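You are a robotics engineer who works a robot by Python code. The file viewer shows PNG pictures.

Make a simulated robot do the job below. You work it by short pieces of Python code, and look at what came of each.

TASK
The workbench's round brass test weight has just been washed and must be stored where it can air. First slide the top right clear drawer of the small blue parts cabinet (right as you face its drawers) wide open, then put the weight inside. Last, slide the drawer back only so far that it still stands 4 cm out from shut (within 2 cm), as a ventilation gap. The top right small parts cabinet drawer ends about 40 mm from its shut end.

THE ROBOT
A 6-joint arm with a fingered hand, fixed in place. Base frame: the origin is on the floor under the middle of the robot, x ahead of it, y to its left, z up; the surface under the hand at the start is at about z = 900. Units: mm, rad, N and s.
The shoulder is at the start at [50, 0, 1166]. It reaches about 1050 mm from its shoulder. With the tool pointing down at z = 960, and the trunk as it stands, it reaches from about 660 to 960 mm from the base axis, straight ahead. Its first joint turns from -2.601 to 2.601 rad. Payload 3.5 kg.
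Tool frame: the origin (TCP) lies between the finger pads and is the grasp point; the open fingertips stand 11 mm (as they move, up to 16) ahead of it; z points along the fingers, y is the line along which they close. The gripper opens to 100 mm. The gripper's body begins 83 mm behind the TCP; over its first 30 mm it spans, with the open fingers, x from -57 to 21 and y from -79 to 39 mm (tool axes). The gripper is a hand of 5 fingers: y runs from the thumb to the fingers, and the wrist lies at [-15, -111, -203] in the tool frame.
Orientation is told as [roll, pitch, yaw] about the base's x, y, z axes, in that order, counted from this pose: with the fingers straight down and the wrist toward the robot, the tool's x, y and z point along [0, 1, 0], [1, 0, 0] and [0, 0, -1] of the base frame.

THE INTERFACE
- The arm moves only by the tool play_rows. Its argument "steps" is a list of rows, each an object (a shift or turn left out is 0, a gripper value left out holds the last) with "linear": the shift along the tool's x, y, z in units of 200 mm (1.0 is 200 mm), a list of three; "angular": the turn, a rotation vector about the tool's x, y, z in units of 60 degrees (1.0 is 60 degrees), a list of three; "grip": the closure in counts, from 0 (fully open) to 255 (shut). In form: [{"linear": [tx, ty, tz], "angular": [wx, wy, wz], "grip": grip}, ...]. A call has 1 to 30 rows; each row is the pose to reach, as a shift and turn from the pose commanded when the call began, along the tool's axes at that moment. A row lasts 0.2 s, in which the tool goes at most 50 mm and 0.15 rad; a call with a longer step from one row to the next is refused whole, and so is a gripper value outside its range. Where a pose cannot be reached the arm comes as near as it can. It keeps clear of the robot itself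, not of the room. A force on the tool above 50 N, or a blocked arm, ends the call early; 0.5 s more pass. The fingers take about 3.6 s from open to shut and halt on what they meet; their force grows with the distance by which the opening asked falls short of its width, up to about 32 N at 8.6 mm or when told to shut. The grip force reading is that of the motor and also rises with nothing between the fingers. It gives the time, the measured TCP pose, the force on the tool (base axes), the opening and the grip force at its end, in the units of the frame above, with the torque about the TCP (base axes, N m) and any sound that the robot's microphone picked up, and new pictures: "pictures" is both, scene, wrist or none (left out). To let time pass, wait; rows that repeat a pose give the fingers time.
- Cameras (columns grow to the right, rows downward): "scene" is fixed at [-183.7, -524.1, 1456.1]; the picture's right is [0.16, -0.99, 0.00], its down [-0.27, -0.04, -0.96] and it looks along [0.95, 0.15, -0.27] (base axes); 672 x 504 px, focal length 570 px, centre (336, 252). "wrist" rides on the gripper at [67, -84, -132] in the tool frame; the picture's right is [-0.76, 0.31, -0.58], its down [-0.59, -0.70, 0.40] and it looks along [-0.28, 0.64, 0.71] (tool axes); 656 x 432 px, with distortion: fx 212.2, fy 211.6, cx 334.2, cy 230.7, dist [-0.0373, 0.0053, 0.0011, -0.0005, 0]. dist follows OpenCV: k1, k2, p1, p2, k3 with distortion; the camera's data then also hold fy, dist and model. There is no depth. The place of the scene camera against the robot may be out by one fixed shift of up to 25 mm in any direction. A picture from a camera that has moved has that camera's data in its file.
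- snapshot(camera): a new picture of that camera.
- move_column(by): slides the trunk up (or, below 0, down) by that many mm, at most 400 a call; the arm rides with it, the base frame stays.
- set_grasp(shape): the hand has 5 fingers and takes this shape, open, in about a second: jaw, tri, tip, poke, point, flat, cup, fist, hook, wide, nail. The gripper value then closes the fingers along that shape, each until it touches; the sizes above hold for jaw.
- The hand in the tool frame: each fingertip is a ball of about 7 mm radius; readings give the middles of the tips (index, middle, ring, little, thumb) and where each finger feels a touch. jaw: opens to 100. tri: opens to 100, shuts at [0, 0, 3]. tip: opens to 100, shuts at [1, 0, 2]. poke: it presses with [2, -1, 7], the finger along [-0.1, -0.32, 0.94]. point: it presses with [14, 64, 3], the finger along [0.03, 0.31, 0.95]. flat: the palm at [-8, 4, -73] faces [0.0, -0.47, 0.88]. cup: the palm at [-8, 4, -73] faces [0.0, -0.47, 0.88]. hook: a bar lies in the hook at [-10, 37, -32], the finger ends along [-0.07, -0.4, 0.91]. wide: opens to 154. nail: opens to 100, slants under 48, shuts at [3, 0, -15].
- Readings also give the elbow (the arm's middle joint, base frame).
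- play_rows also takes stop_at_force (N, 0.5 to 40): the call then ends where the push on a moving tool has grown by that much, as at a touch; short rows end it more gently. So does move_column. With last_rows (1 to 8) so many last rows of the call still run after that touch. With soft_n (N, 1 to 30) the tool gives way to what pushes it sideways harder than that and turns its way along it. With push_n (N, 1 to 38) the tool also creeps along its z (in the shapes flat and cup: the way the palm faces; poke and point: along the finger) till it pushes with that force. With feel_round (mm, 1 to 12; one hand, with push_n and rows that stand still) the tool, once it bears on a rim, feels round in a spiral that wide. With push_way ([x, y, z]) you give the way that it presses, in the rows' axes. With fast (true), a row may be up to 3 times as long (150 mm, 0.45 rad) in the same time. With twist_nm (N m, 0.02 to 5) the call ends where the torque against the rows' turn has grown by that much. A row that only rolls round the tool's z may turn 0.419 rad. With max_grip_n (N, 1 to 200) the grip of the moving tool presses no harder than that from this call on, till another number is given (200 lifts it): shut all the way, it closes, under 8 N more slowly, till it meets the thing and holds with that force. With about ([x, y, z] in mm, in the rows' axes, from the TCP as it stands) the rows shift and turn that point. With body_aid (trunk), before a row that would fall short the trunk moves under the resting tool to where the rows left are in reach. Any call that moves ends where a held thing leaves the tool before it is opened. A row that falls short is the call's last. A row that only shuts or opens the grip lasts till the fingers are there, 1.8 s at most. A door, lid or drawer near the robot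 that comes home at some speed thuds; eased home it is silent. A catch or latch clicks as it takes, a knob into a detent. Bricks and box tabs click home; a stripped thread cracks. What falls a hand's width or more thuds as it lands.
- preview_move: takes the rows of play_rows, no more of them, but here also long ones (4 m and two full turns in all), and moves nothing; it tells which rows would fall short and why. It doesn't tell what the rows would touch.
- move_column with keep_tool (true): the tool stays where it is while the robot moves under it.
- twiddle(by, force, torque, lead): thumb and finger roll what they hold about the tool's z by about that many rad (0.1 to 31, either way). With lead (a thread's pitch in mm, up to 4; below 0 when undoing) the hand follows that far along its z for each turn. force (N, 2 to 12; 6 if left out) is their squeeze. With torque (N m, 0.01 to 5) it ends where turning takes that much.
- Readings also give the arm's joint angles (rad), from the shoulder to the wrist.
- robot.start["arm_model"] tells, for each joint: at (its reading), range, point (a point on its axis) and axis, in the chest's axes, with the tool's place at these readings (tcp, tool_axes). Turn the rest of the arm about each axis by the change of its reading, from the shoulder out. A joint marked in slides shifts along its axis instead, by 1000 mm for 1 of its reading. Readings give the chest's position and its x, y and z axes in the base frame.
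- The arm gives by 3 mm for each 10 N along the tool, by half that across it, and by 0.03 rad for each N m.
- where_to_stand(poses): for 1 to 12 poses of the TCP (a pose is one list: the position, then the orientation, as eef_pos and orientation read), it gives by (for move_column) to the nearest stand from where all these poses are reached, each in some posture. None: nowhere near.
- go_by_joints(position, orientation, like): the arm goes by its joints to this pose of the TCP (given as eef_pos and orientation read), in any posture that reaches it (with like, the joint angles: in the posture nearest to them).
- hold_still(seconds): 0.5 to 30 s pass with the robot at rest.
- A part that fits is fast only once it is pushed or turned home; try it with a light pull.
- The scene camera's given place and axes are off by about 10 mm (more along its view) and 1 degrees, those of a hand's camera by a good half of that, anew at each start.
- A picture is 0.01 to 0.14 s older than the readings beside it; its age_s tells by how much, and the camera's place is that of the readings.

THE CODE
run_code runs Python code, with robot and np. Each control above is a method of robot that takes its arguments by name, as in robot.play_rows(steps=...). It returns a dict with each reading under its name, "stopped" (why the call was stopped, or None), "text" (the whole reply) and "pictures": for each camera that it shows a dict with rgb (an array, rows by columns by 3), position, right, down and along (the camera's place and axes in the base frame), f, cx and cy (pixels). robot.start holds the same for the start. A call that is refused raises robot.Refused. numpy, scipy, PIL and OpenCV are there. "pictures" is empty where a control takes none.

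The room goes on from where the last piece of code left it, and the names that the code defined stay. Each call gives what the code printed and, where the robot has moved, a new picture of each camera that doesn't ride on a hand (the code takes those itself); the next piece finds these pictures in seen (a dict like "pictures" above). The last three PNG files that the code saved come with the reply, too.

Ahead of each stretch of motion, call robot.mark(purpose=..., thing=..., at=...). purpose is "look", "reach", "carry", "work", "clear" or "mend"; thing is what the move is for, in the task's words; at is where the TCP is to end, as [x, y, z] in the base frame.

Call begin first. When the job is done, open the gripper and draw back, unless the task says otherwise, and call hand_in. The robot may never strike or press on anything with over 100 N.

Request:
begin()

```text
The code runs in /workdir/runs/start0.
time_s: 0.0
eef_pos: [736.5, -153.1, 1239.0]
orientation: [-0.001, 0.0, -0.001]
contact_force: [-0.4, -0.2, 0.9]
moment: [0.01, -0.01, -0.04]
grip_width: 99.7
gripper_force: 0.0
shape: jaw
fingertips: [[6.0, 54.5, 0.1], [-11.0, 57.1, 4.4], [-28.4, 56.5, -0.4], [-43.1, 52.4, -20.7], [0.0, -58.0, 3.3]]
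joint angles: [0.284, 2.005, 0.0, 0.178, 0.173, -1.382, -0.264]
elbow: [536.5, -142.5, 1402.5]
trunk travel left (down, up): [-661.0, 49.0]
chest position: [0.5, 0.4, 1165.7]
chest axes: [[1.0, 0.0, -0.0008], [0.0, 1.0, -0.0003], [0.0008, 0.0003, 1.0]]
at 0 s; pictures: scene
```

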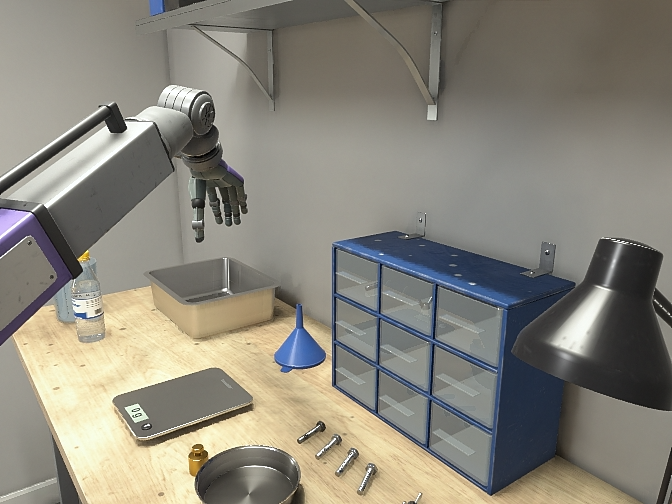

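```python
import json
from PIL import Image
print({k:v for k,v in robot.start.items() if k not in ('pictures','text')})
s=robot.snapshot(camera='scene'); w=robot.snapshot(camera='wrist')
for r in (s,w):
    for k,p in r['pictures'].items():
        print(k,{a:b for a,b in p.items() if a!='rgb'})
S0=s['pictures']['scene']; W0=w['pictures']['wrist']
Image.fromarray(S0['rgb']).resize((1344,1008),Image.LANCZOS).save('s.png')
Image.fromarray(W0['rgb']).resize((1312,864),Image.LANCZOS).save('w.png')
```

```text
{'stopped': None, 'time_s': 0.0, 'eef_pos': [736.5, -153.1, 1239.0], 'orientation': [-0.001, 0.0, -0.001], 'contact_force': [-0.4, -0.2, 0.9], 'moment': [0.01, -0.01, -0.04], 'grip_width': 99.7, 'gripper_force': 0.0, 'shape': 'jaw', 'fingertips': [[6.0, 54.5, 0.1], [-11.0, 57.1, 4.4], [-28.4, 56.5, -0.4], [-43.1, 52.4, -20.7], [0.0, -58.0, 3.3]], 'joint angles': [0.284, 2.005, 0.0, 0.178, 0.173, -1.382, -0.264], 'elbow': [536.5, -142.5, 1402.5], 'trunk travel left (down, up)': [-661.0, 49.0], 'chest position': [0.5, 0.4, 1165.7], 'chest axes': [[1.0, 0.0, -0.0008], [0.0, 1.0, -0.0003], [0.0008, 0.0003, 1.0]], 'arm_model': {'at': [0.28519, 2.00486, 0.0, 0.17837, 0.17314, -1.3816, -0.26285], 'range': [[-2.56563, 2.56563], [0.66323, 2.40855], [0.0, 0.0], [0.0, 0.33161], [-2.86234, 2.86234], [-2.00713, 2.00713], [-3.00197, 3.00197]], 'point': [[49.1, -0.3, -129.6], [49.0, -0.3, 0.4], [362.3, -92.2, 152.0], [535.0, -142.9, 235.6], [535.0, -142.9, 235.6], [622.0, -168.4, 277.7], [661.2, -168.4, 225.8]], 'axis': [[0.0008, 0.0003, -1.0], [-0.2813, -0.9596, -0.0005], [0.0, 0.0, 0.0], [0.8703, -0.2553, 0.4212], [0.8703, -0.2553, 0.4212], [-0.2074, -0.9656, -0.1568], [0.6025, 0.0002, -0.7981]], 'slides': [False, False, False, True, False, False, False], 'tcp': [733.4, -153.4, 74.8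], 'tool_axes': [[0.0, 1.0, 0.0002], [1.0, 0.0, 0.0008], [0.0008, 0.0002, -1.0]]}}
scene {'position': array([-183.7, -524.1, 1456.1]), 'right': array([ 0.1557, -0.9878,  0.    ]), 'down': array([-0.2665, -0.042 , -0.9629]), 'along': array([ 0.9512,  0.15  , -0.2698]), 'f': 569.8, 'cx': 336.0, 'cy': 252.0, 'age_s': 0.102}
wrist {'position': array([ 650.9,  -86.2, 1370.3]), 'right': array([ 0.3074, -0.7569,  0.5767]), 'down': array([-0.7033, -0.589 , -0.3981]), 'along': array([ 0.641 , -0.2832, -0.7133]), 'f': 212.2, 'cx': 334.2, 'cy': 230.7, 'fy': 211.6, 'dist': array([-0.0373,  0.0053,  0.0011, -0.0005,  0.    ]), 'model': 'radial', 'age_s': 0.118}
at 0 s; pictures: s.png, w.png
```

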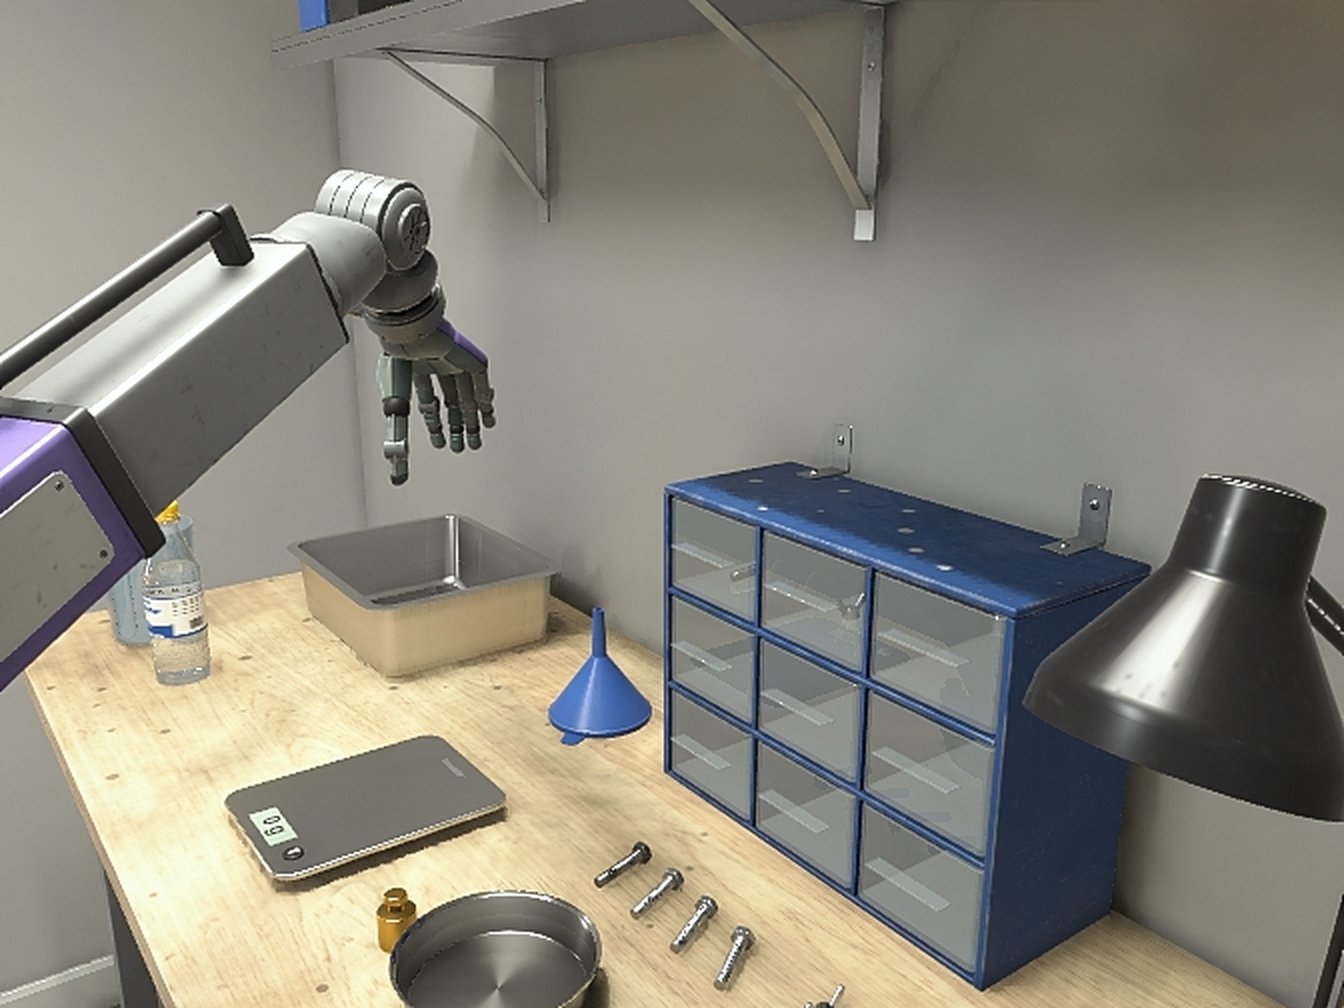

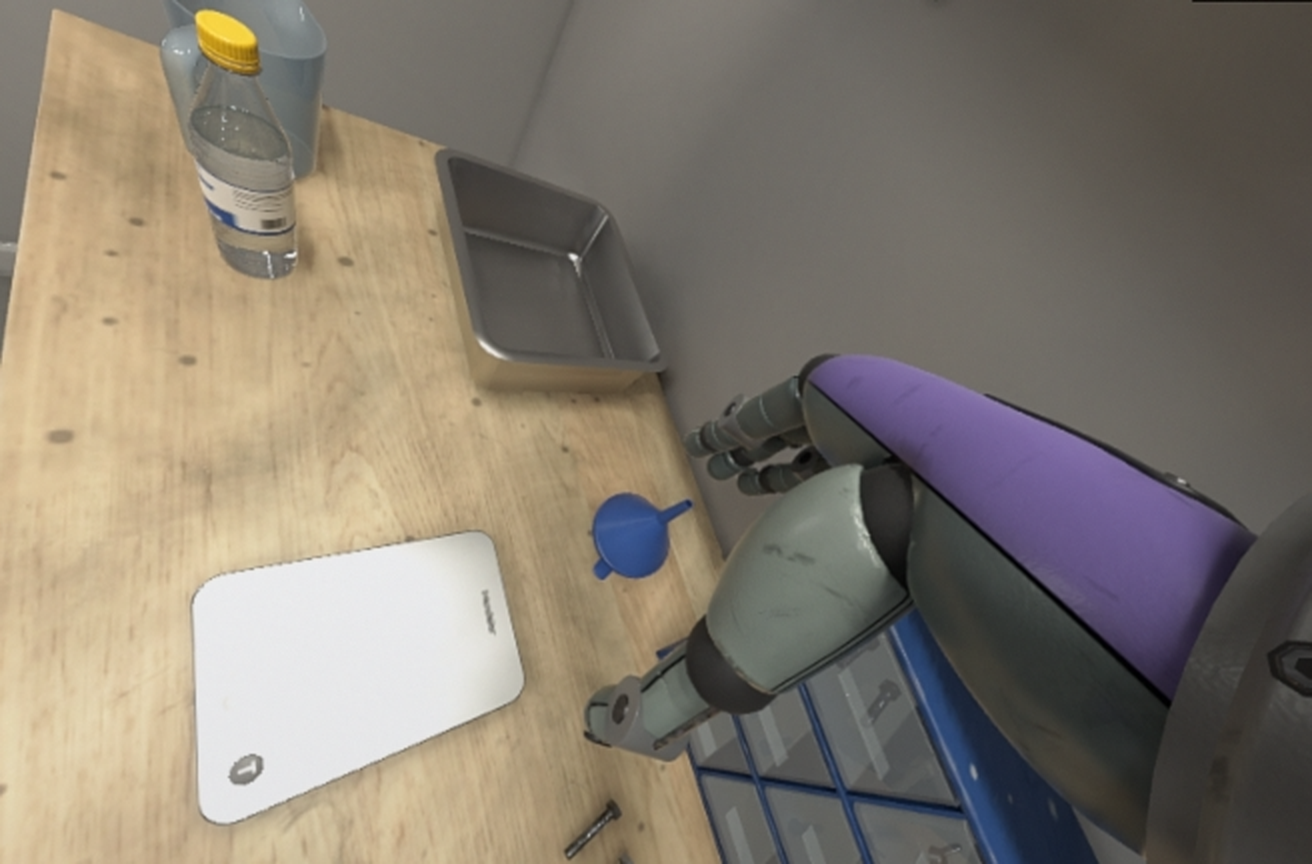

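```python
import cv2
from scipy.spatial.transform import Rotation as Rot
def ray(P,u,v):
    if 'dist' in P and P.get('dist') is not None:
        K=np.array([[P['f'],0,P['cx']],[0,P['fy'],P['cy']],[0,0,1]])
        x,y=cv2.undistortPointsIter(np.array([[[u,v]]],float),K,np.array(P['dist']),None,None,(3,100,1e-9))[0,0]
    else:
        x,y=(u-P['cx'])/P['f'],(v-P['cy'])/P['f']
    d=x*np.array(P['right'])+y*np.array(P['down'])+np.array(P['along'])
    return np.array(P['position'],float),d/np.linalg.norm(d)
def onz(P,u,v,z):
    o,d=ray(P,u,v); return o+d*(z-o[2])/d[2]
def proj(P,X):
    X=np.atleast_2d(X)-np.array(P['position'])
    c=np.stack([X@P['right'],X@P['down'],X@P['along']],1)
    if 'dist' in P and P.get('dist') is not None:
        K=np.array([[P['f'],0,P['cx']],[0,P['fy'],P['cy']],[0,0,1]])
        return cv2.projectPoints(c,np.zeros(3),np.zeros(3),K,np.array(P['dist']))[0][:,0]
    return c[:,:2]/c[:,2:]*P['f']+[P['cx'],P['cy']]
def tri(*obs):
    A=np.zeros((3,3));b=np.zeros(3);rs=[]
    for P,u,v in obs:
        o,d=ray(P,u,v);M=np.eye(3)-np.outer(d,d);A+=M;b+=M@o;rs.append((o,M))
    X=np.linalg.solve(A,b)
    return X,[round(float(np.linalg.norm(M@(X-o))),1) for o,M in rs]
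def crop(P,x0,y0,x1,y1,k,name,grid=10,pts=None):
    rgb=P['rgb'] if isinstance(P,dict) else P
    im=cv2.resize(np.ascontiguousarray(rgb[y0:y1,x0:x1]),None,fx=k,fy=k,interpolation=cv2.INTER_CUBIC)
    for x in range((x0//grid+1)*grid,x1,grid):
        X=int((x-x0+.5)*k); cv2.line(im,(X,0),(X,8),(255,0,0),1)
        if x%(2*grid)==0: cv2.putText(im,str(x),(X-12,22),0,0.4,(255,0,0),1)
    for y in range((y0//grid+1)*grid,y1,grid):
        Y=int((y-y0+.5)*k); cv2.line(im,(0,Y),(8,Y),(255,0,0),1)
        if y%(2*grid)==0: cv2.putText(im,str(y),(10,Y+4),0,0.4,(255,0,0),1)
    if pts is not None:
        for u,v in pts:
            cv2.circle(im,(int((u-x0+.5)*k),int((v-y0+.5)*k)),3,(255,0,0),-1)
    Image.fromarray(im).save(name)
def avg(cam,n=8):
    ps=[robot.snapshot(camera=cam)['pictures'][cam] for i in range(n)]
    P=dict(ps[-1]);P['rgb']=np.mean([p['rgb'] for p in ps],0).round().astype(np.uint8);return P
SA=avg('scene');WA=avg('wrist')
crop(SA,320,220,580,504,4,'a.png')
crop(SA,420,275,520,385,10,'b.png')
crop(SA,170,420,320,504,8,'c.png')
for n,(u,v) in dict(cabFL=(333,386),cabFR=(491,495),cabBR=(556,456),weight=(198,472),funnel=(300,358)).items(): print(n,onz(SA,u,v,900))
print(robot.snapshot(camera='scene')['text'])
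```

```text
cabFL [ 811.07808696 -361.24818675  900.        ]
cabFR [ 535.4090365  -635.75265781  900.        ]
cabBR [ 645.10805882 -747.09352783  900.        ]
weight [ 518.90103557 -200.77740759  900.        ]
funnel [ 920.97954627 -270.6613268   900.        ]
taken
at 0 s; pictures: a.png, b.png, c.png
```

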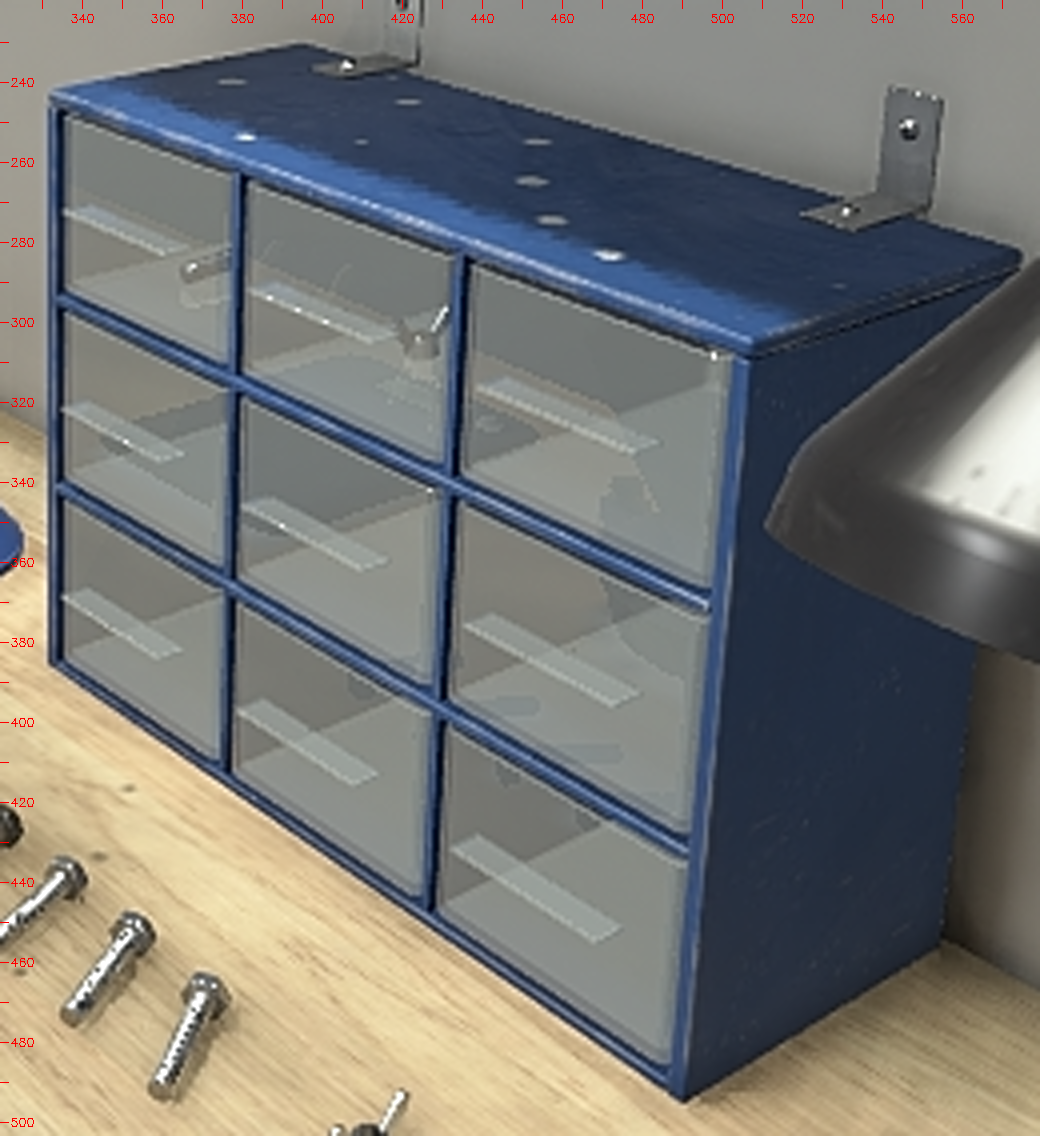

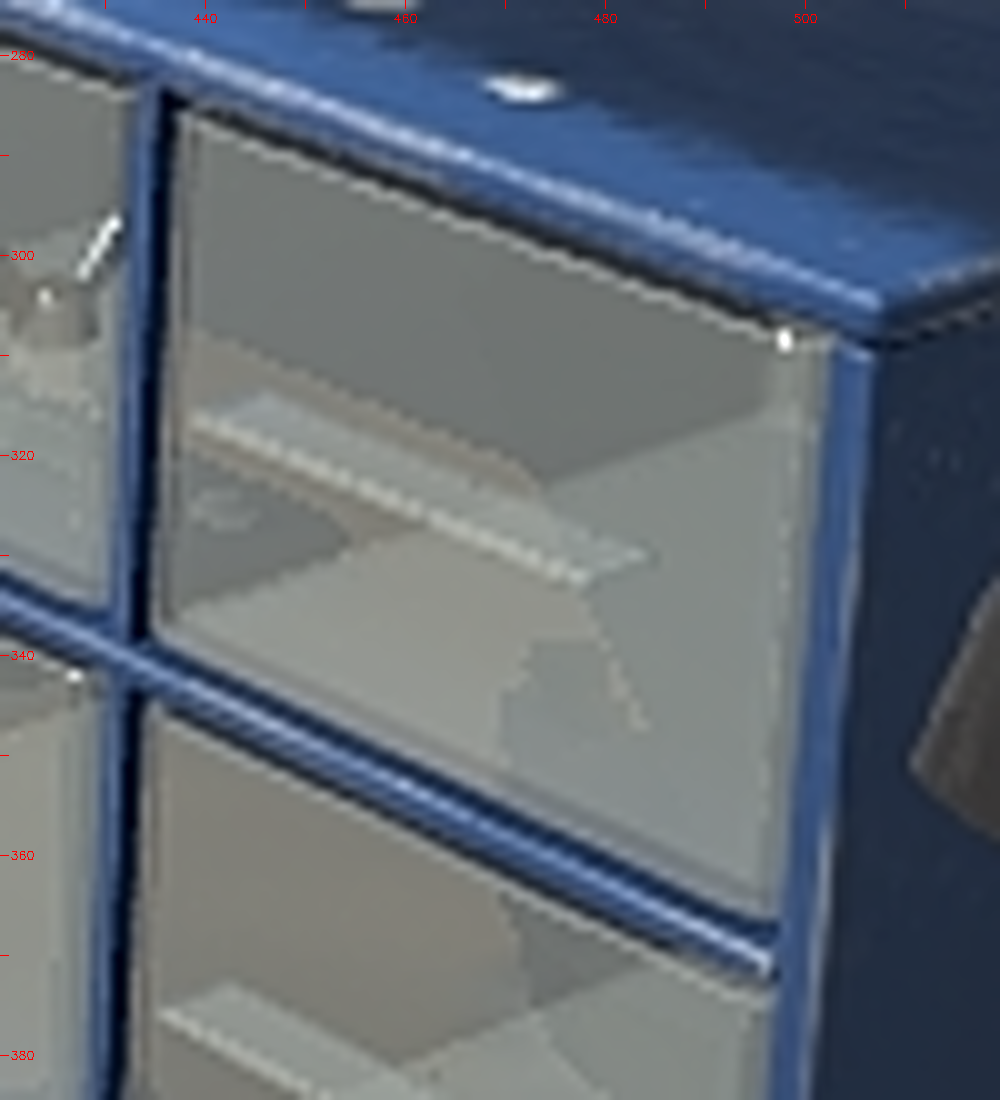

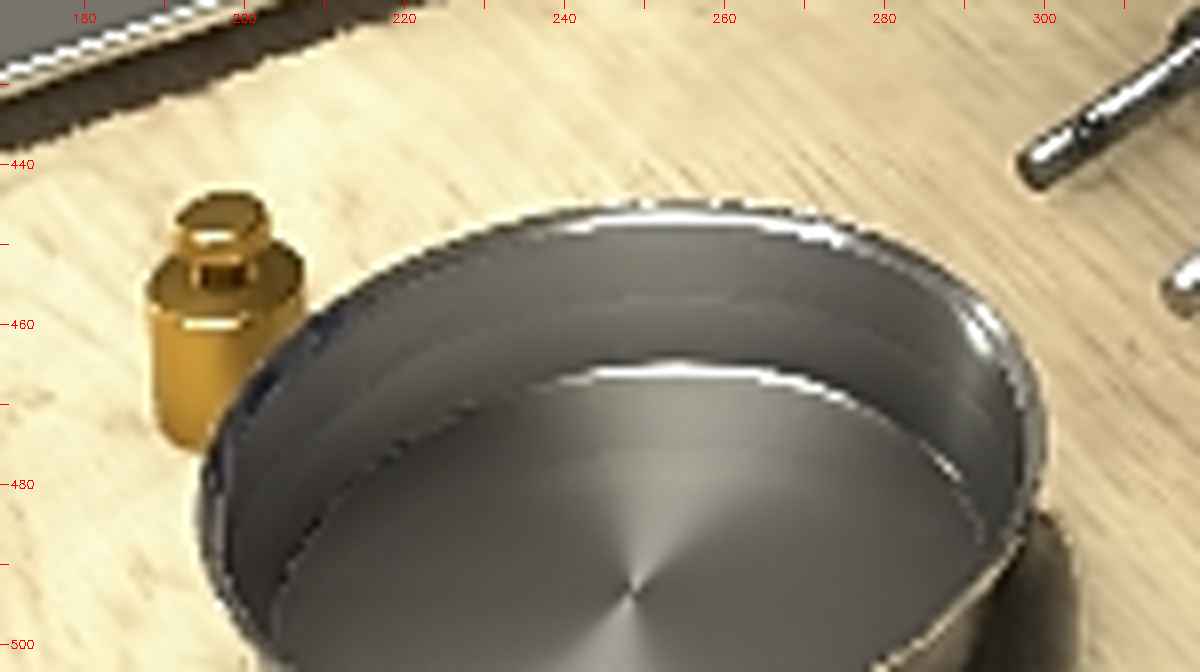

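```python
crop(WA,270,230,560,432,5,'a.png')
def toolR(o): # tool axes as columns
    return Rot.from_euler('xyz',o).as_matrix()@np.array([[0,1,0],[1,0,0],[0,0,-1.]]).T
st=robot.start
R=toolR(st['orientation']);tips=np.array(st['eef_pos'])+np.array(st['fingertips'])@R.T
print(tips,proj(SA,tips),proj(WA,tips))
crop(SA,170,140,270,260,8,'b.png',pts=proj(SA,tips))
crop(SA,0,240,340,460,4,'c.png')
```

```text
[[ 791.00597265 -147.15460599 1238.89400005]
 [ 793.58896706 -164.16148899 1234.6110022 ]
 [ 792.97157217 -181.55607159 1239.4283998 ]
 [ 788.85689453 -196.23165691 1259.74308964]
 [ 678.5000257  -153.04530001 1235.70000165]] [[215.40977537 215.67658052]
 [224.92671387 217.97997534]
 [233.81763855 215.77942276]
 [240.34978078 205.47052252]
 [194.4811844  231.81097945]] [[348.37813668 219.82993015]
 [359.0216256  230.28489741]
 [374.65703875 239.04894151]
 [400.15490239 243.25237055]
 [304.80071905 346.90375962]]
at 0 s; pictures: a.png, b.png, c.png
```

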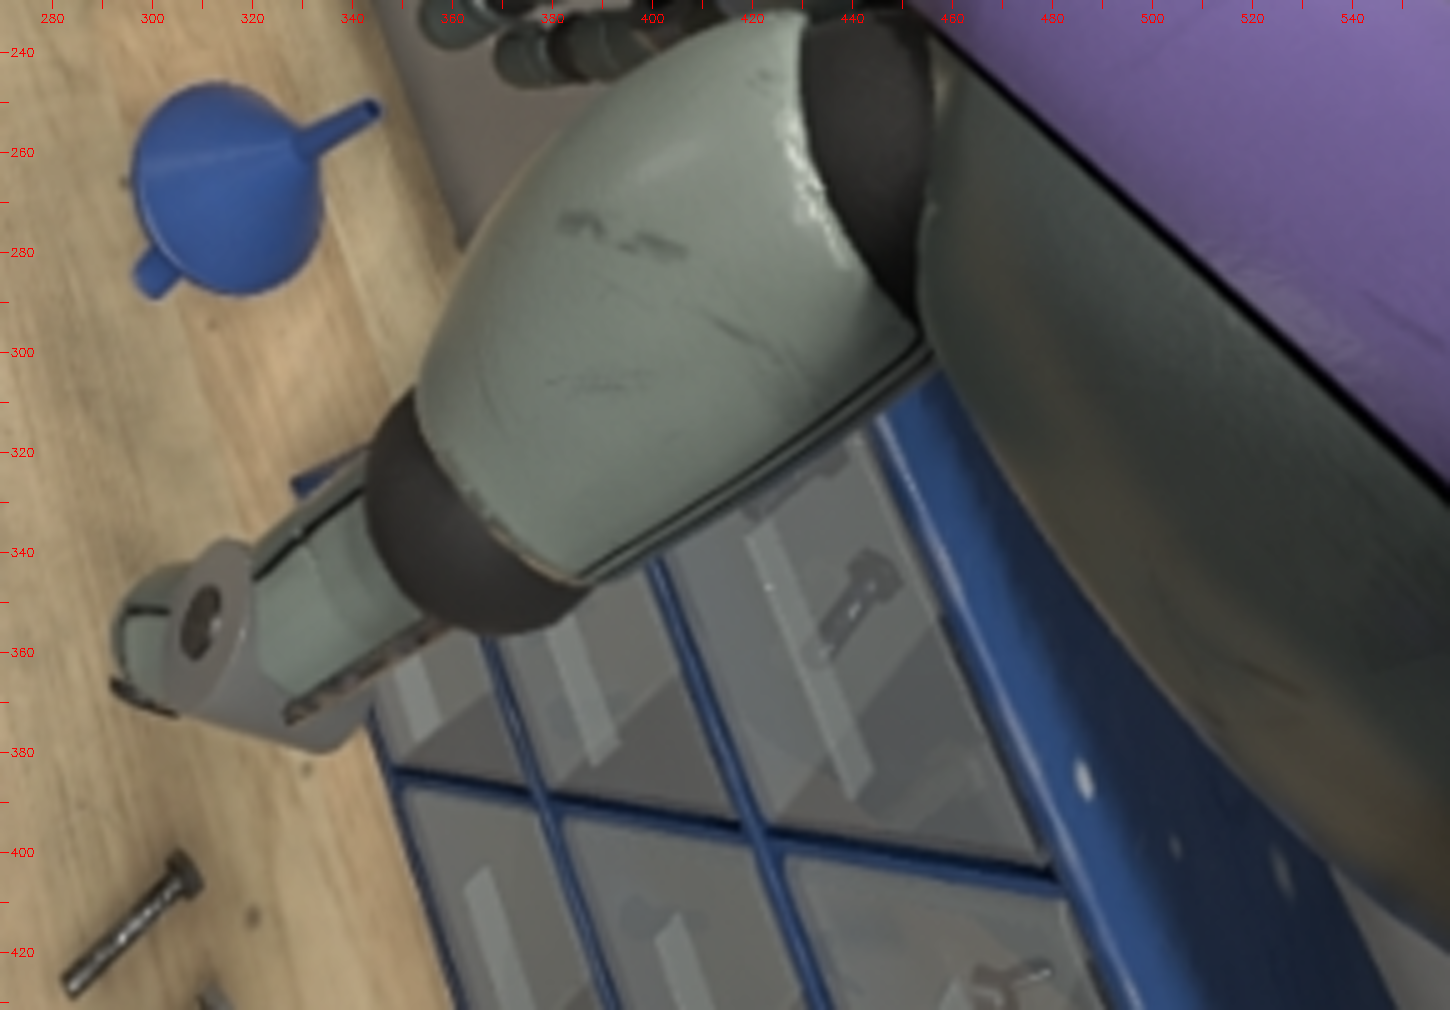

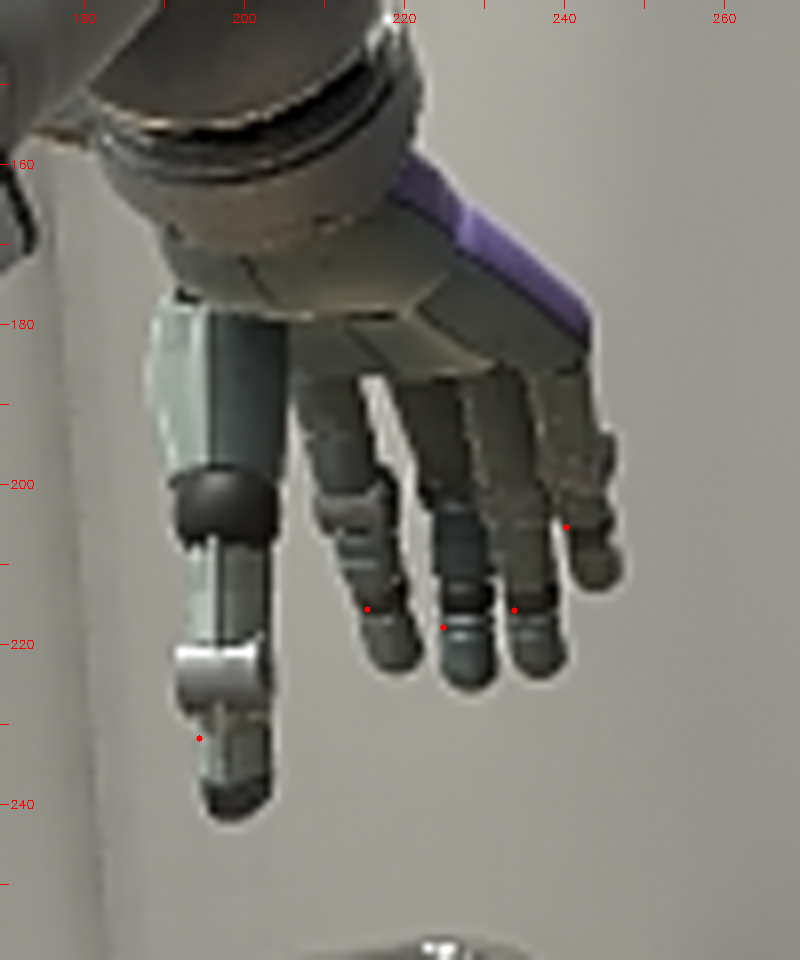

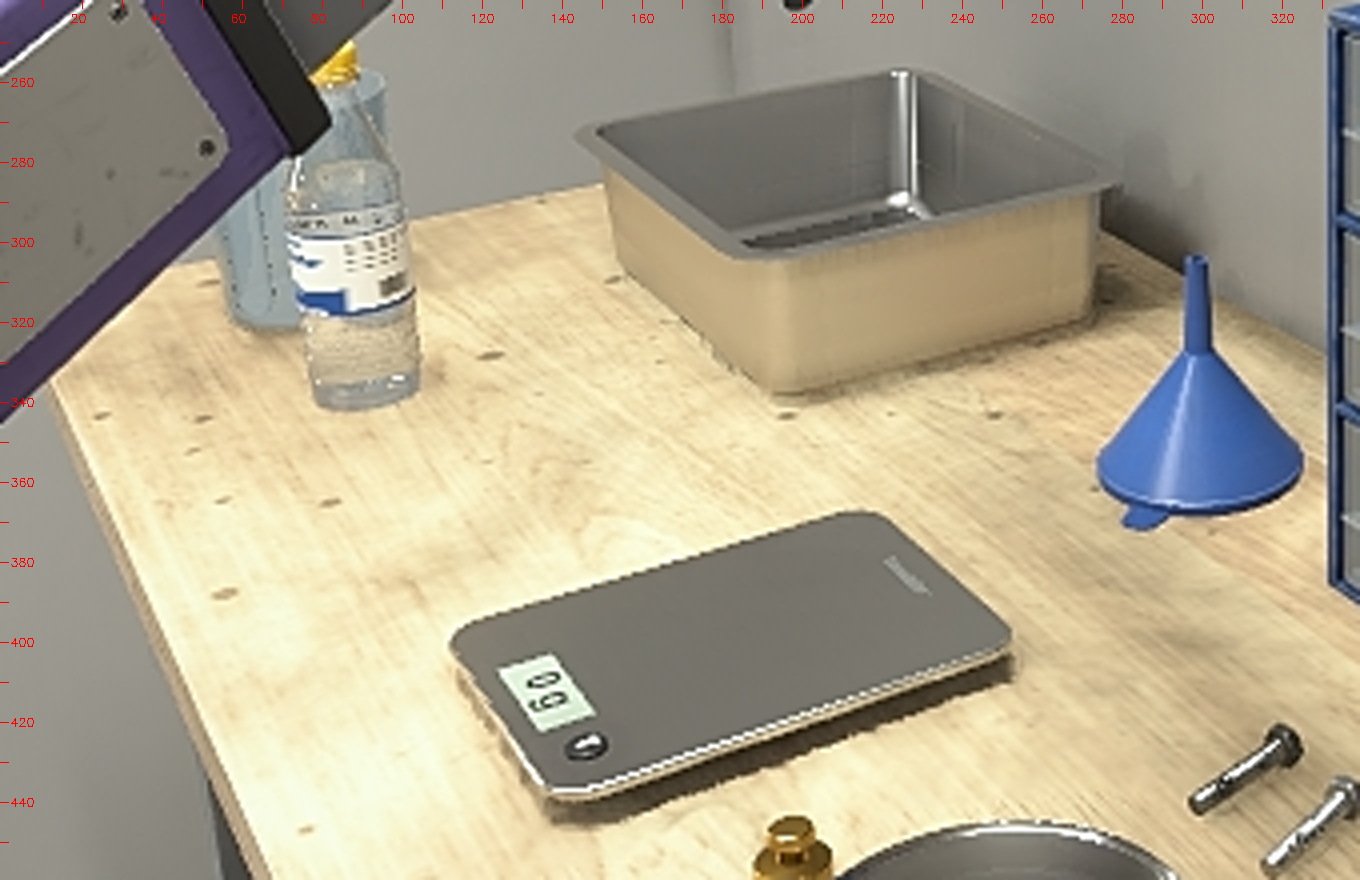

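```python
crop(WA,0,60,360,432,3,'a.png')
crop(SA,480,220,672,504,4,'b.png')
```

```text
at 0 s; pictures: a.png, b.png
```

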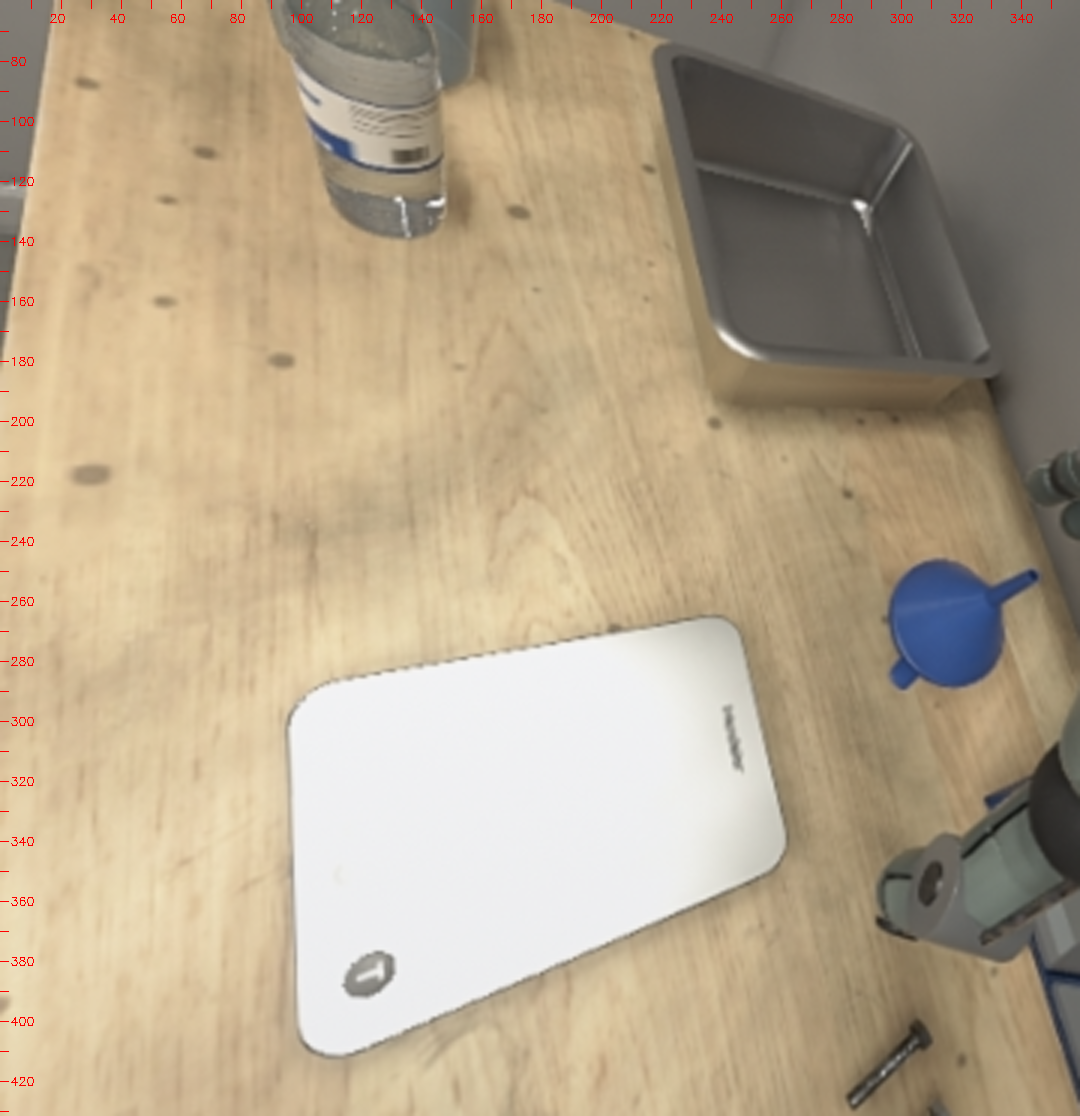

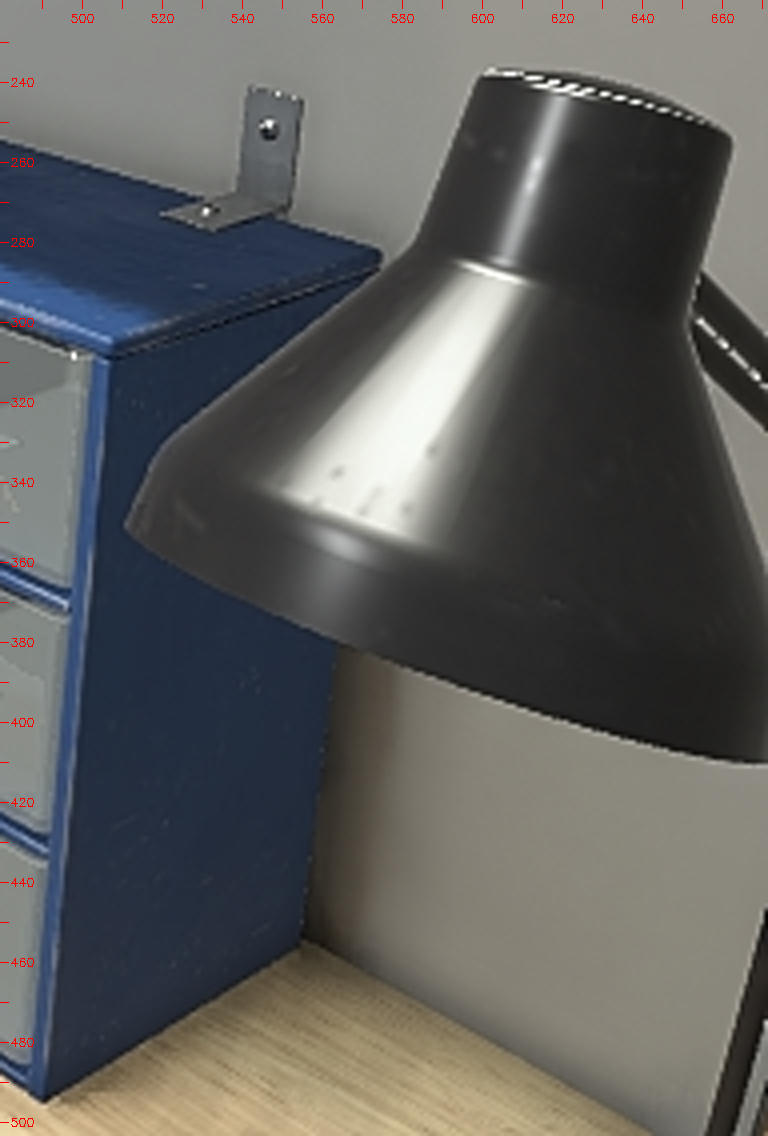

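```python
from scipy.optimize import least_squares
def adj(P,dp,dr):
    Q=dict(P);M=np.stack([P['right'],P['down'],P['along']],1)
    U,_,Vt=np.linalg.svd(M);M=U@Vt
    Q['position']=np.array(P['position'])+M@dp
    M2=M@Rot.from_rotvec(dr).as_matrix()
    Q['right'],Q['down'],Q['along']=M2.T
    return Q
knots=[((25,343.3),(28.7,87.2)),((50.3,344),(68,110.3)),((47.7,352),(55.3,126.2)),((55.3,364.5),(54.5,160)),((82,365),(93.3,179.7)),((55.7,388),(29.7,217.7)),((122.2,328.3),(172.5,130.2)),((152.7,309.3),(215.8,115.8)),((196,343.2),(237.8,200.5)),((248,343.2),(282,224.3)),((344.2,433.6),(320,413))]
free=[((146,426),(122.7,384.2)),((298.7,303.7),(344,251))]
tops=[((381,253.7),(486.5,385.3)),((410,255),(504.5,399)),((421.5,245),(526,404))]
tipsS=np.array([(218.7,220),(228,222.3),(236.8,220.7),(244,210),(198.7,238)])
tips0=tips.copy()
def cabpt(c,a,b,h,zt):
    # a: along the front from the right corner to the left, b: out of the front, h: up
    e=np.array([np.cos(c[2]),np.sin(c[2]),0]);n=np.array([-e[1],e[0],0])
    return np.array([c[0],c[1],zt])+a*e+b*n+[0,0,h]
def res(p,v=False):
    S=adj(SA,p[0:3],p[3:6]);W=adj(WA,p[6:9],p[9:12]);zt=p[12];c=p[13:19];Wd,H,D=c[3:6]
    r=[p[0:3]/15,p[3:6]/0.015,p[6:9]/4,p[9:12]/0.008,[(zt-900)/5]]
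    for s,w in knots:
        X=onz(W,*w,zt);r.append((proj(S,X)[0]-s)/0.6)
    for s,w in tops:
        X=onz(W,*w,zt+H);r.append((proj(S,X)[0]-s)/0.7)
    for s,w in free:
        X,_=tri((S,*s),(W,*w));r.append((proj(S,X)[0]-s)/0.6)
    r.append((proj(S,tips0)-tipsS).ravel()/1.0)
    r.append((proj(W,tips0[:3])-np.array([(348.5,221),(359.5,232.5),(375,240.7)])).ravel()/1.5)
    t=2.5;cw=(Wd-2*t)/3;ch=(H-2*t)/3
    for (a,b,h),s,w in [((Wd,0,0),(331.7,385.5),(327.7,326)),((0,0,0),(491,495),None),((0,-D,0),(555.5,455.5),None),((0,0,H),(507.3,304.5),None),((Wd,0,H),(331.7,242.5),None),((0,-D,H),(575,282),None),((Wd,-D,H),(395,230),None),
        ((t+2*cw,0,t+2*ch),(378,316),(420.5,396.5)),((t+2*cw,0,t+ch),(376.7,366),(378,390)),((t+cw,0,t+2*ch),(432,340),None),((t+cw,0,t+ch),(429.3,396),None)]:
        X=cabpt(c,a,b,h,zt);r.append((proj(S,X)[0]-s)/0.8)
        if w: r.append((proj(W,X)[0]-w)/0.8)
    if v:
        for x in r: print(np.round(x,1))
    return np.concatenate([np.ravel(x) for x in r])
p0=np.r_[np.zeros(12),900,535,-635,0.785,389,260,156]
f=least_squares(res,p0,x_scale='jac');p=f.x
np.set_printoptions(suppress=True,precision=3,linewidth=150)
print(p);print(np.sqrt(np.diag(np.linalg.inv(f.jac.T@f.jac))));res(p,True)
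S=adj(SA,p[0:3],p[3:6]);c=p[13:19];zt=p[12]
e=np.array([np.cos(c[2]),np.sin(c[2]),0]);n=np.array([-e[1],e[0],0]);O=np.array([c[0],c[1],zt])
def onfront(P,u,v,b=0):
    o,d=ray(P,u,v);X=o+d*((O+b*n-o)@n)/(d@n);return X
def cab(X): return np.array([(X-O)@e,(X-O)@n,X[2]])
for u,v in [(445.5,314),(484.5,329.7),(437.5,285.5),(502,308.5),(434.5,338),(498,366.5)]: print(cab(onfront(S,u,v)))
zz=onfront(S,484.5,329.7)[2]
for u,v in [(438.5,316.3),(478,332.5)]: print(cab(onz(S,u,v,zz)))
print('weight',onz(S,198,470,zt))
```

```text
[  -3.697  -20.842  -16.823   -0.016   -0.003    0.006   13.362   -1.444   17.347    0.003   -0.042    0.015  892.207  539.681 -634.752    0.788
  403.164  302.779  158.795]
[6.459 2.675 8.94  0.003 0.006 0.002 1.085 1.155 2.091 0.005 0.004 0.005 3.145 3.708 4.464 0.007 3.682 2.644 1.956]
[-0.2 -1.4 -1.1]
[-1.1 -0.2  0.4]
[ 3.3 -0.4  4.3]
[ 0.3 -5.3  1.9]
[-1.6]
[-2.9 -0.3]
[-1.1 -0.1]
[-1.5  0.7]
[-0.7  0.9]
[0.8 0.9]
[-0.6  2.1]
[ 1.9 -0.4]
[ 2.  -0.5]
[2.9 0.5]
[1.2 0.5]
[-0.7 -0.2]
[-9.2 -1.1]
[-15.5  -1. ]
[20.4 12.5]
[ 2.6 -0.1]
[-0.  0.]
[ 2.1 -0.9  2.2 -1.1  2.1 -1.6  1.3 -1.   2.1 -1.6]
[-3.6 -0.  -2.6 -0.2 -1.3  0.5]
[ 1.  -1.2]
[ 1.8 -2.2]
[0.3 0.1]
[-1.1 -0.6]
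[0.1 0.5]
[-0.8 -1.9]
[ 0.5 -1.4]
[-0.8 -2.1]
[-1.6 -3.2]
[3.1 4.3]
[-0.9 -1.7]
[1.5 1.1]
[-0.9 -0.4]
[-0.6 -0.2]
[ 108.441   -0.    1145.592]
[  34.376   -0.    1146.659]
[ 127.407   -0.    1185.658]
[   8.041   -0.    1187.239]
[ 128.568   -0.    1098.583]
[   6.8     -0.    1101.041]
[ 106.829   16.64  1146.659]
[  33.631   14.543 1146.659]
weight [ 529.509 -181.079  892.207]
at 0 s; pictures: none, as the robot has not moved
```

```python
tops_all=tops;tops=[]
f=least_squares(res,p0,x_scale='jac');p=f.x
print(p);print(np.sqrt(np.diag(np.linalg.inv(f.jac.T@f.jac))));res(p,True)
S=adj(SA,p[0:3],p[3:6]);W=adj(WA,p[6:9],p[9:12]);c=p[13:19];zt=p[12]
e=np.array([np.cos(c[2]),np.sin(c[2]),0]);n=np.array([-e[1],e[0],0]);O=np.array([c[0],c[1],zt])
for s,w in tops_all: print(s,proj(S,onz(W,*w,zt+c[4])))
for u,v in [(445.5,314),(484.5,329.7),(437.5,285.5),(502,308.5),(434.5,338),(498,366.5)]: print(cab(onfront(S,u,v)))
zz=onfront(S,484.5,329.7)[2]
for u,v in [(438.5,316.3),(478,332.5)]: print(cab(onz(S,u,v,zz)))
print('weight',onz(S,198,470,zt))
crop(WA,330,190,420,260,10,'a.png',pts=proj(W,tips0))
```

```text
[  -4.774  -13.523  -10.835   -0.005    0.001   -0.      -0.452    0.115    3.043    0.009    0.002    0.004  901.963  539.08  -635.591    0.79
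  395.42   296.362  157.573]
[6.42  2.791 8.926 0.003 0.006 0.002 1.351 1.288 2.433 0.005 0.004 0.005 3.199 3.804 4.498 0.007 3.672 2.762 2.035]
[-0.3 -0.9 -0.7]
[-0.3  0.  -0. ]
[-0.1  0.   0.8]
[1.1 0.3 0.5]
[0.4]
[0.2 0.2]
[0.1 0.1]
[-0.2  0.6]
[-0.1  0.1]
[-0.2  0.2]
[-0.5  0. ]
[ 0.2 -0.1]
[ 0.4 -0.1]
[0.4 0. ]
[ 0.1 -0.2]
[-0.3  0.3]
[-0.5  0. ]
[-0.  0.]
[ 0.1  0.4  0.2  0.4  0.3 -0.2 -0.4  0.4 -0.1 -0.8]
[ 0.   0.2 -0.1 -0.4  0.2  0. ]
[0.7 0.2]
[0.1 0. ]
[ 0.2 -0.3]
[-1.3 -0.2]
[0.9 0.7]
[ 0.4 -0. ]
[0.8 0. ]
[0.5 0.7]
[-0.9 -2.1]
[-0.2  0.7]
[-0.6 -0.7]
[-0.5 -0.2]
[-0.2  0.1]
[-0.4  0.1]
(381, 253.7) [[385.827 254.59 ]]
(410, 255) [[415.344 256.25 ]]
(421.5, 245) [[460.986 255.884]]
[ 107.84    -0.    1150.222]
[  34.791    0.    1150.784]
[ 126.812   -0.    1189.751]
[   8.979   -0.    1190.553]
[ 127.358    0.    1104.202]
[   7.369    0.    1105.779]
[ 106.784   15.964 1150.784]
[  33.85    14.724 1150.784]
weight [ 525.978 -190.55   901.963]
at 0 s; pictures: a.png
```

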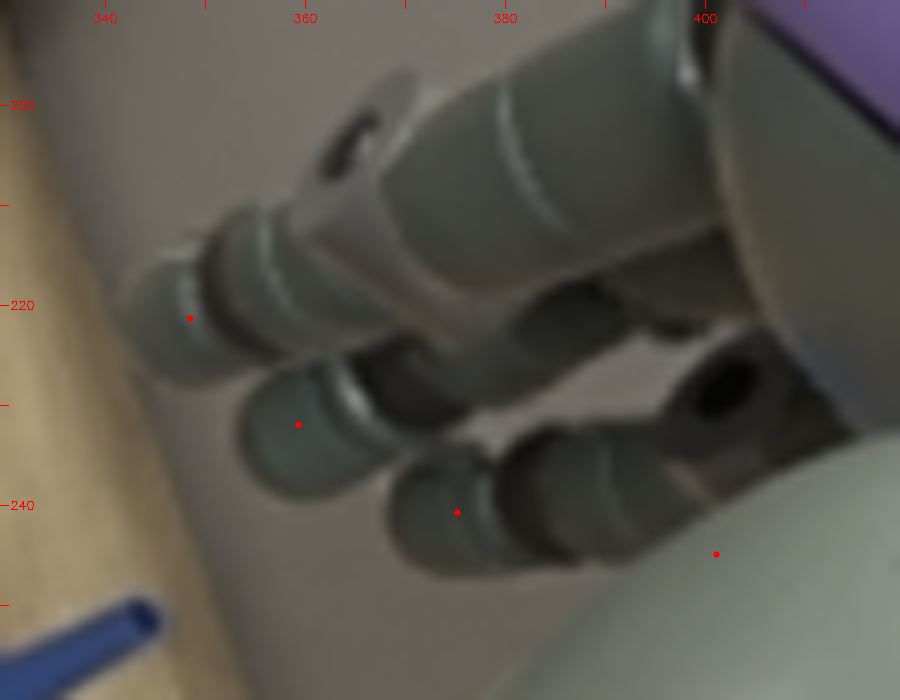

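```python
for s,w in [((381,253.7),(486.5,385.3)),((410,255),(504.5,399)),((454,255),(526,404))]: print(tri((S,*s),(W,*w)))
am=robot.start['arm_model']
q0=np.array(am['at']);AP=np.array(am['point']);AX=np.array(am['axis']);lo,hi=np.array(am['range']).T
CH=np.array(robot.start['chest position']);CA=np.array(robot.start['chest axes']).T
def fk(q,dz=0):
    Rm=np.eye(3);t=np.zeros(3)
    for i in range(7):
        d=q[i]-q0[i]
        if i==2: continue
        ax=AX[i]/np.linalg.norm(AX[i])
        if am['slides'][i]: t=t+Rm@ax*1000*d
        else:
            Ri=Rot.from_rotvec(ax*d).as_matrix();t=t+Rm@(AP[i]-Ri@AP[i]);Rm=Rm@Ri
    P=Rm@np.array(am['tcp'])+t;T=Rm@np.array(am['tool_axes']).T
    T=Rot.from_matrix(CA@T).as_matrix()
    return CA@P+CH+[0,0,dz],T
idx=[0,1,3,4,5,6]
def ik(P,T,qs,dz=0):
    def r(x):
        q=np.zeros(7);q[idx]=x;p_,t_=fk(q,dz)
        return np.r_[p_-P,200*Rot.from_matrix(t_@T.T).as_rotvec()]
    f=least_squares(r,np.array(qs)[idx]);q=np.zeros(7);q[idx]=f.x;return q
B0=np.array([[0,1,0],[1,0,0],[0,0,-1.]]).T
def rpy(T): return Rot.from_matrix(T@B0.T).as_euler('xyz')
print(fk(np.array(robot.start['joint angles'])))
up=np.array([0,0,1.])
def C(a,b,z): return np.r_[(O+a*e+b*n)[:2],z]
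Th=np.stack([e,up,-n],1)
for dz in (0,49):
  for pit in (0,8):
    T=Rot.from_rotvec(-e*np.radians(pit)).as_matrix()@Th
    print(dz,pit,T[:,2])
    for b in (70,12,120,140,160): print(b,ik(C(70,b,1150),T,[.8,1.4,0,.1,0,.8,0],dz))
# bowl rim fit
rim=[(194.5,483),(200,467),(209,458),(230,448),(255,444.7),(280,449),(295,461),(300,476),(296,488),(280,503),(200,501)]
bc=onz(S,248.5,493.5,zt+2);print('bowl bottom centre',bc)
for h in (25,30,35,40,45):
    X=np.array([onz(S,*uv,zt+h)[:2] for uv in rim])
    ff=least_squares(lambda x:np.linalg.norm(X-x[:2],axis=1)-x[2],[480,-300,70]);print(h,ff.x,np.abs(ff.fun).max())
crop(SA,180,436,220,482,22,'a.png',grid=5)
```

```text
(array([ 750.224, -451.276, 1201.025]), [0.8, 0.8])
(array([ 748.046, -500.68 , 1201.309]), [0.6, 0.6])
(array([ 761.81 , -574.855, 1201.217]), [1.0, 1.0])
(array([ 733.71 , -152.112, 1239.844]), array([[-0.002,  1.   , -0.   ],
       [ 1.   ,  0.002, -0.001],
       [-0.001, -0.   , -1.   ]]))
0 0 [ 0.71  -0.704  0.   ]
70 [ 0.88   1.333  0.     0.06  -0.102  0.889  0.124]
12 [ 0.87   1.356  0.     0.116 -0.094  0.865  0.115]
120 [ 0.89   1.309  0.     0.012 -0.111  0.913  0.134]
140 [ 0.895  1.298  0.    -0.007 -0.114  0.925  0.138]
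160 [ 0.9    1.286  0.    -0.026 -0.119  0.937  0.143]
0 8 [ 0.703 -0.697  0.139]
70 [ 0.877  1.293  0.     0.084 -0.078  1.066  0.105]
12 [ 0.868  1.319  0.     0.139 -0.071  1.04   0.097]
120 [ 0.887  1.267  0.     0.036 -0.084  1.094  0.114]
140 [ 0.891  1.255  0.     0.017 -0.087  1.106  0.117]
160 [ 0.896  1.242  0.    -0.002 -0.09   1.119  0.121]
49 0 [ 0.71  -0.704  0.   ]
70 [ 0.88   1.247  0.     0.074 -0.096  0.974  0.114]
12 [ 0.87   1.277  0.     0.129 -0.088  0.943  0.106]
120 [ 0.89   1.215  0.     0.027 -0.104  1.006  0.122]
140 [ 0.895  1.201  0.     0.008 -0.107  1.021  0.125]
160 [ 0.9    1.186  0.    -0.01  -0.111  1.037  0.129]
49 8 [ 0.703 -0.697  0.139]
70 [ 0.877  1.212  0.     0.099 -0.074  1.148  0.099]
12 [ 0.868  1.244  0.     0.153 -0.068  1.115  0.091]
120 [ 0.887  1.179  0.     0.053 -0.081  1.181  0.106]
140 [ 0.891  1.164  0.     0.034 -0.084  1.196  0.109]
160 [ 0.896  1.148  0.     0.016 -0.087  1.212  0.112]
bowl bottom centre [ 484.089 -285.167  903.963]
25 [ 492.527 -281.824   77.106] 1.7289971351169982
30 [ 486.256 -284.012   76.398] 1.713137174056584
35 [ 479.984 -286.201   75.691] 1.6972772122919366
40 [ 473.713 -288.39    74.984] 1.6814172485881187
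45 [ 467.442 -290.579   74.276] 1.6655572849818014
at 0 s; pictures: a.png
```

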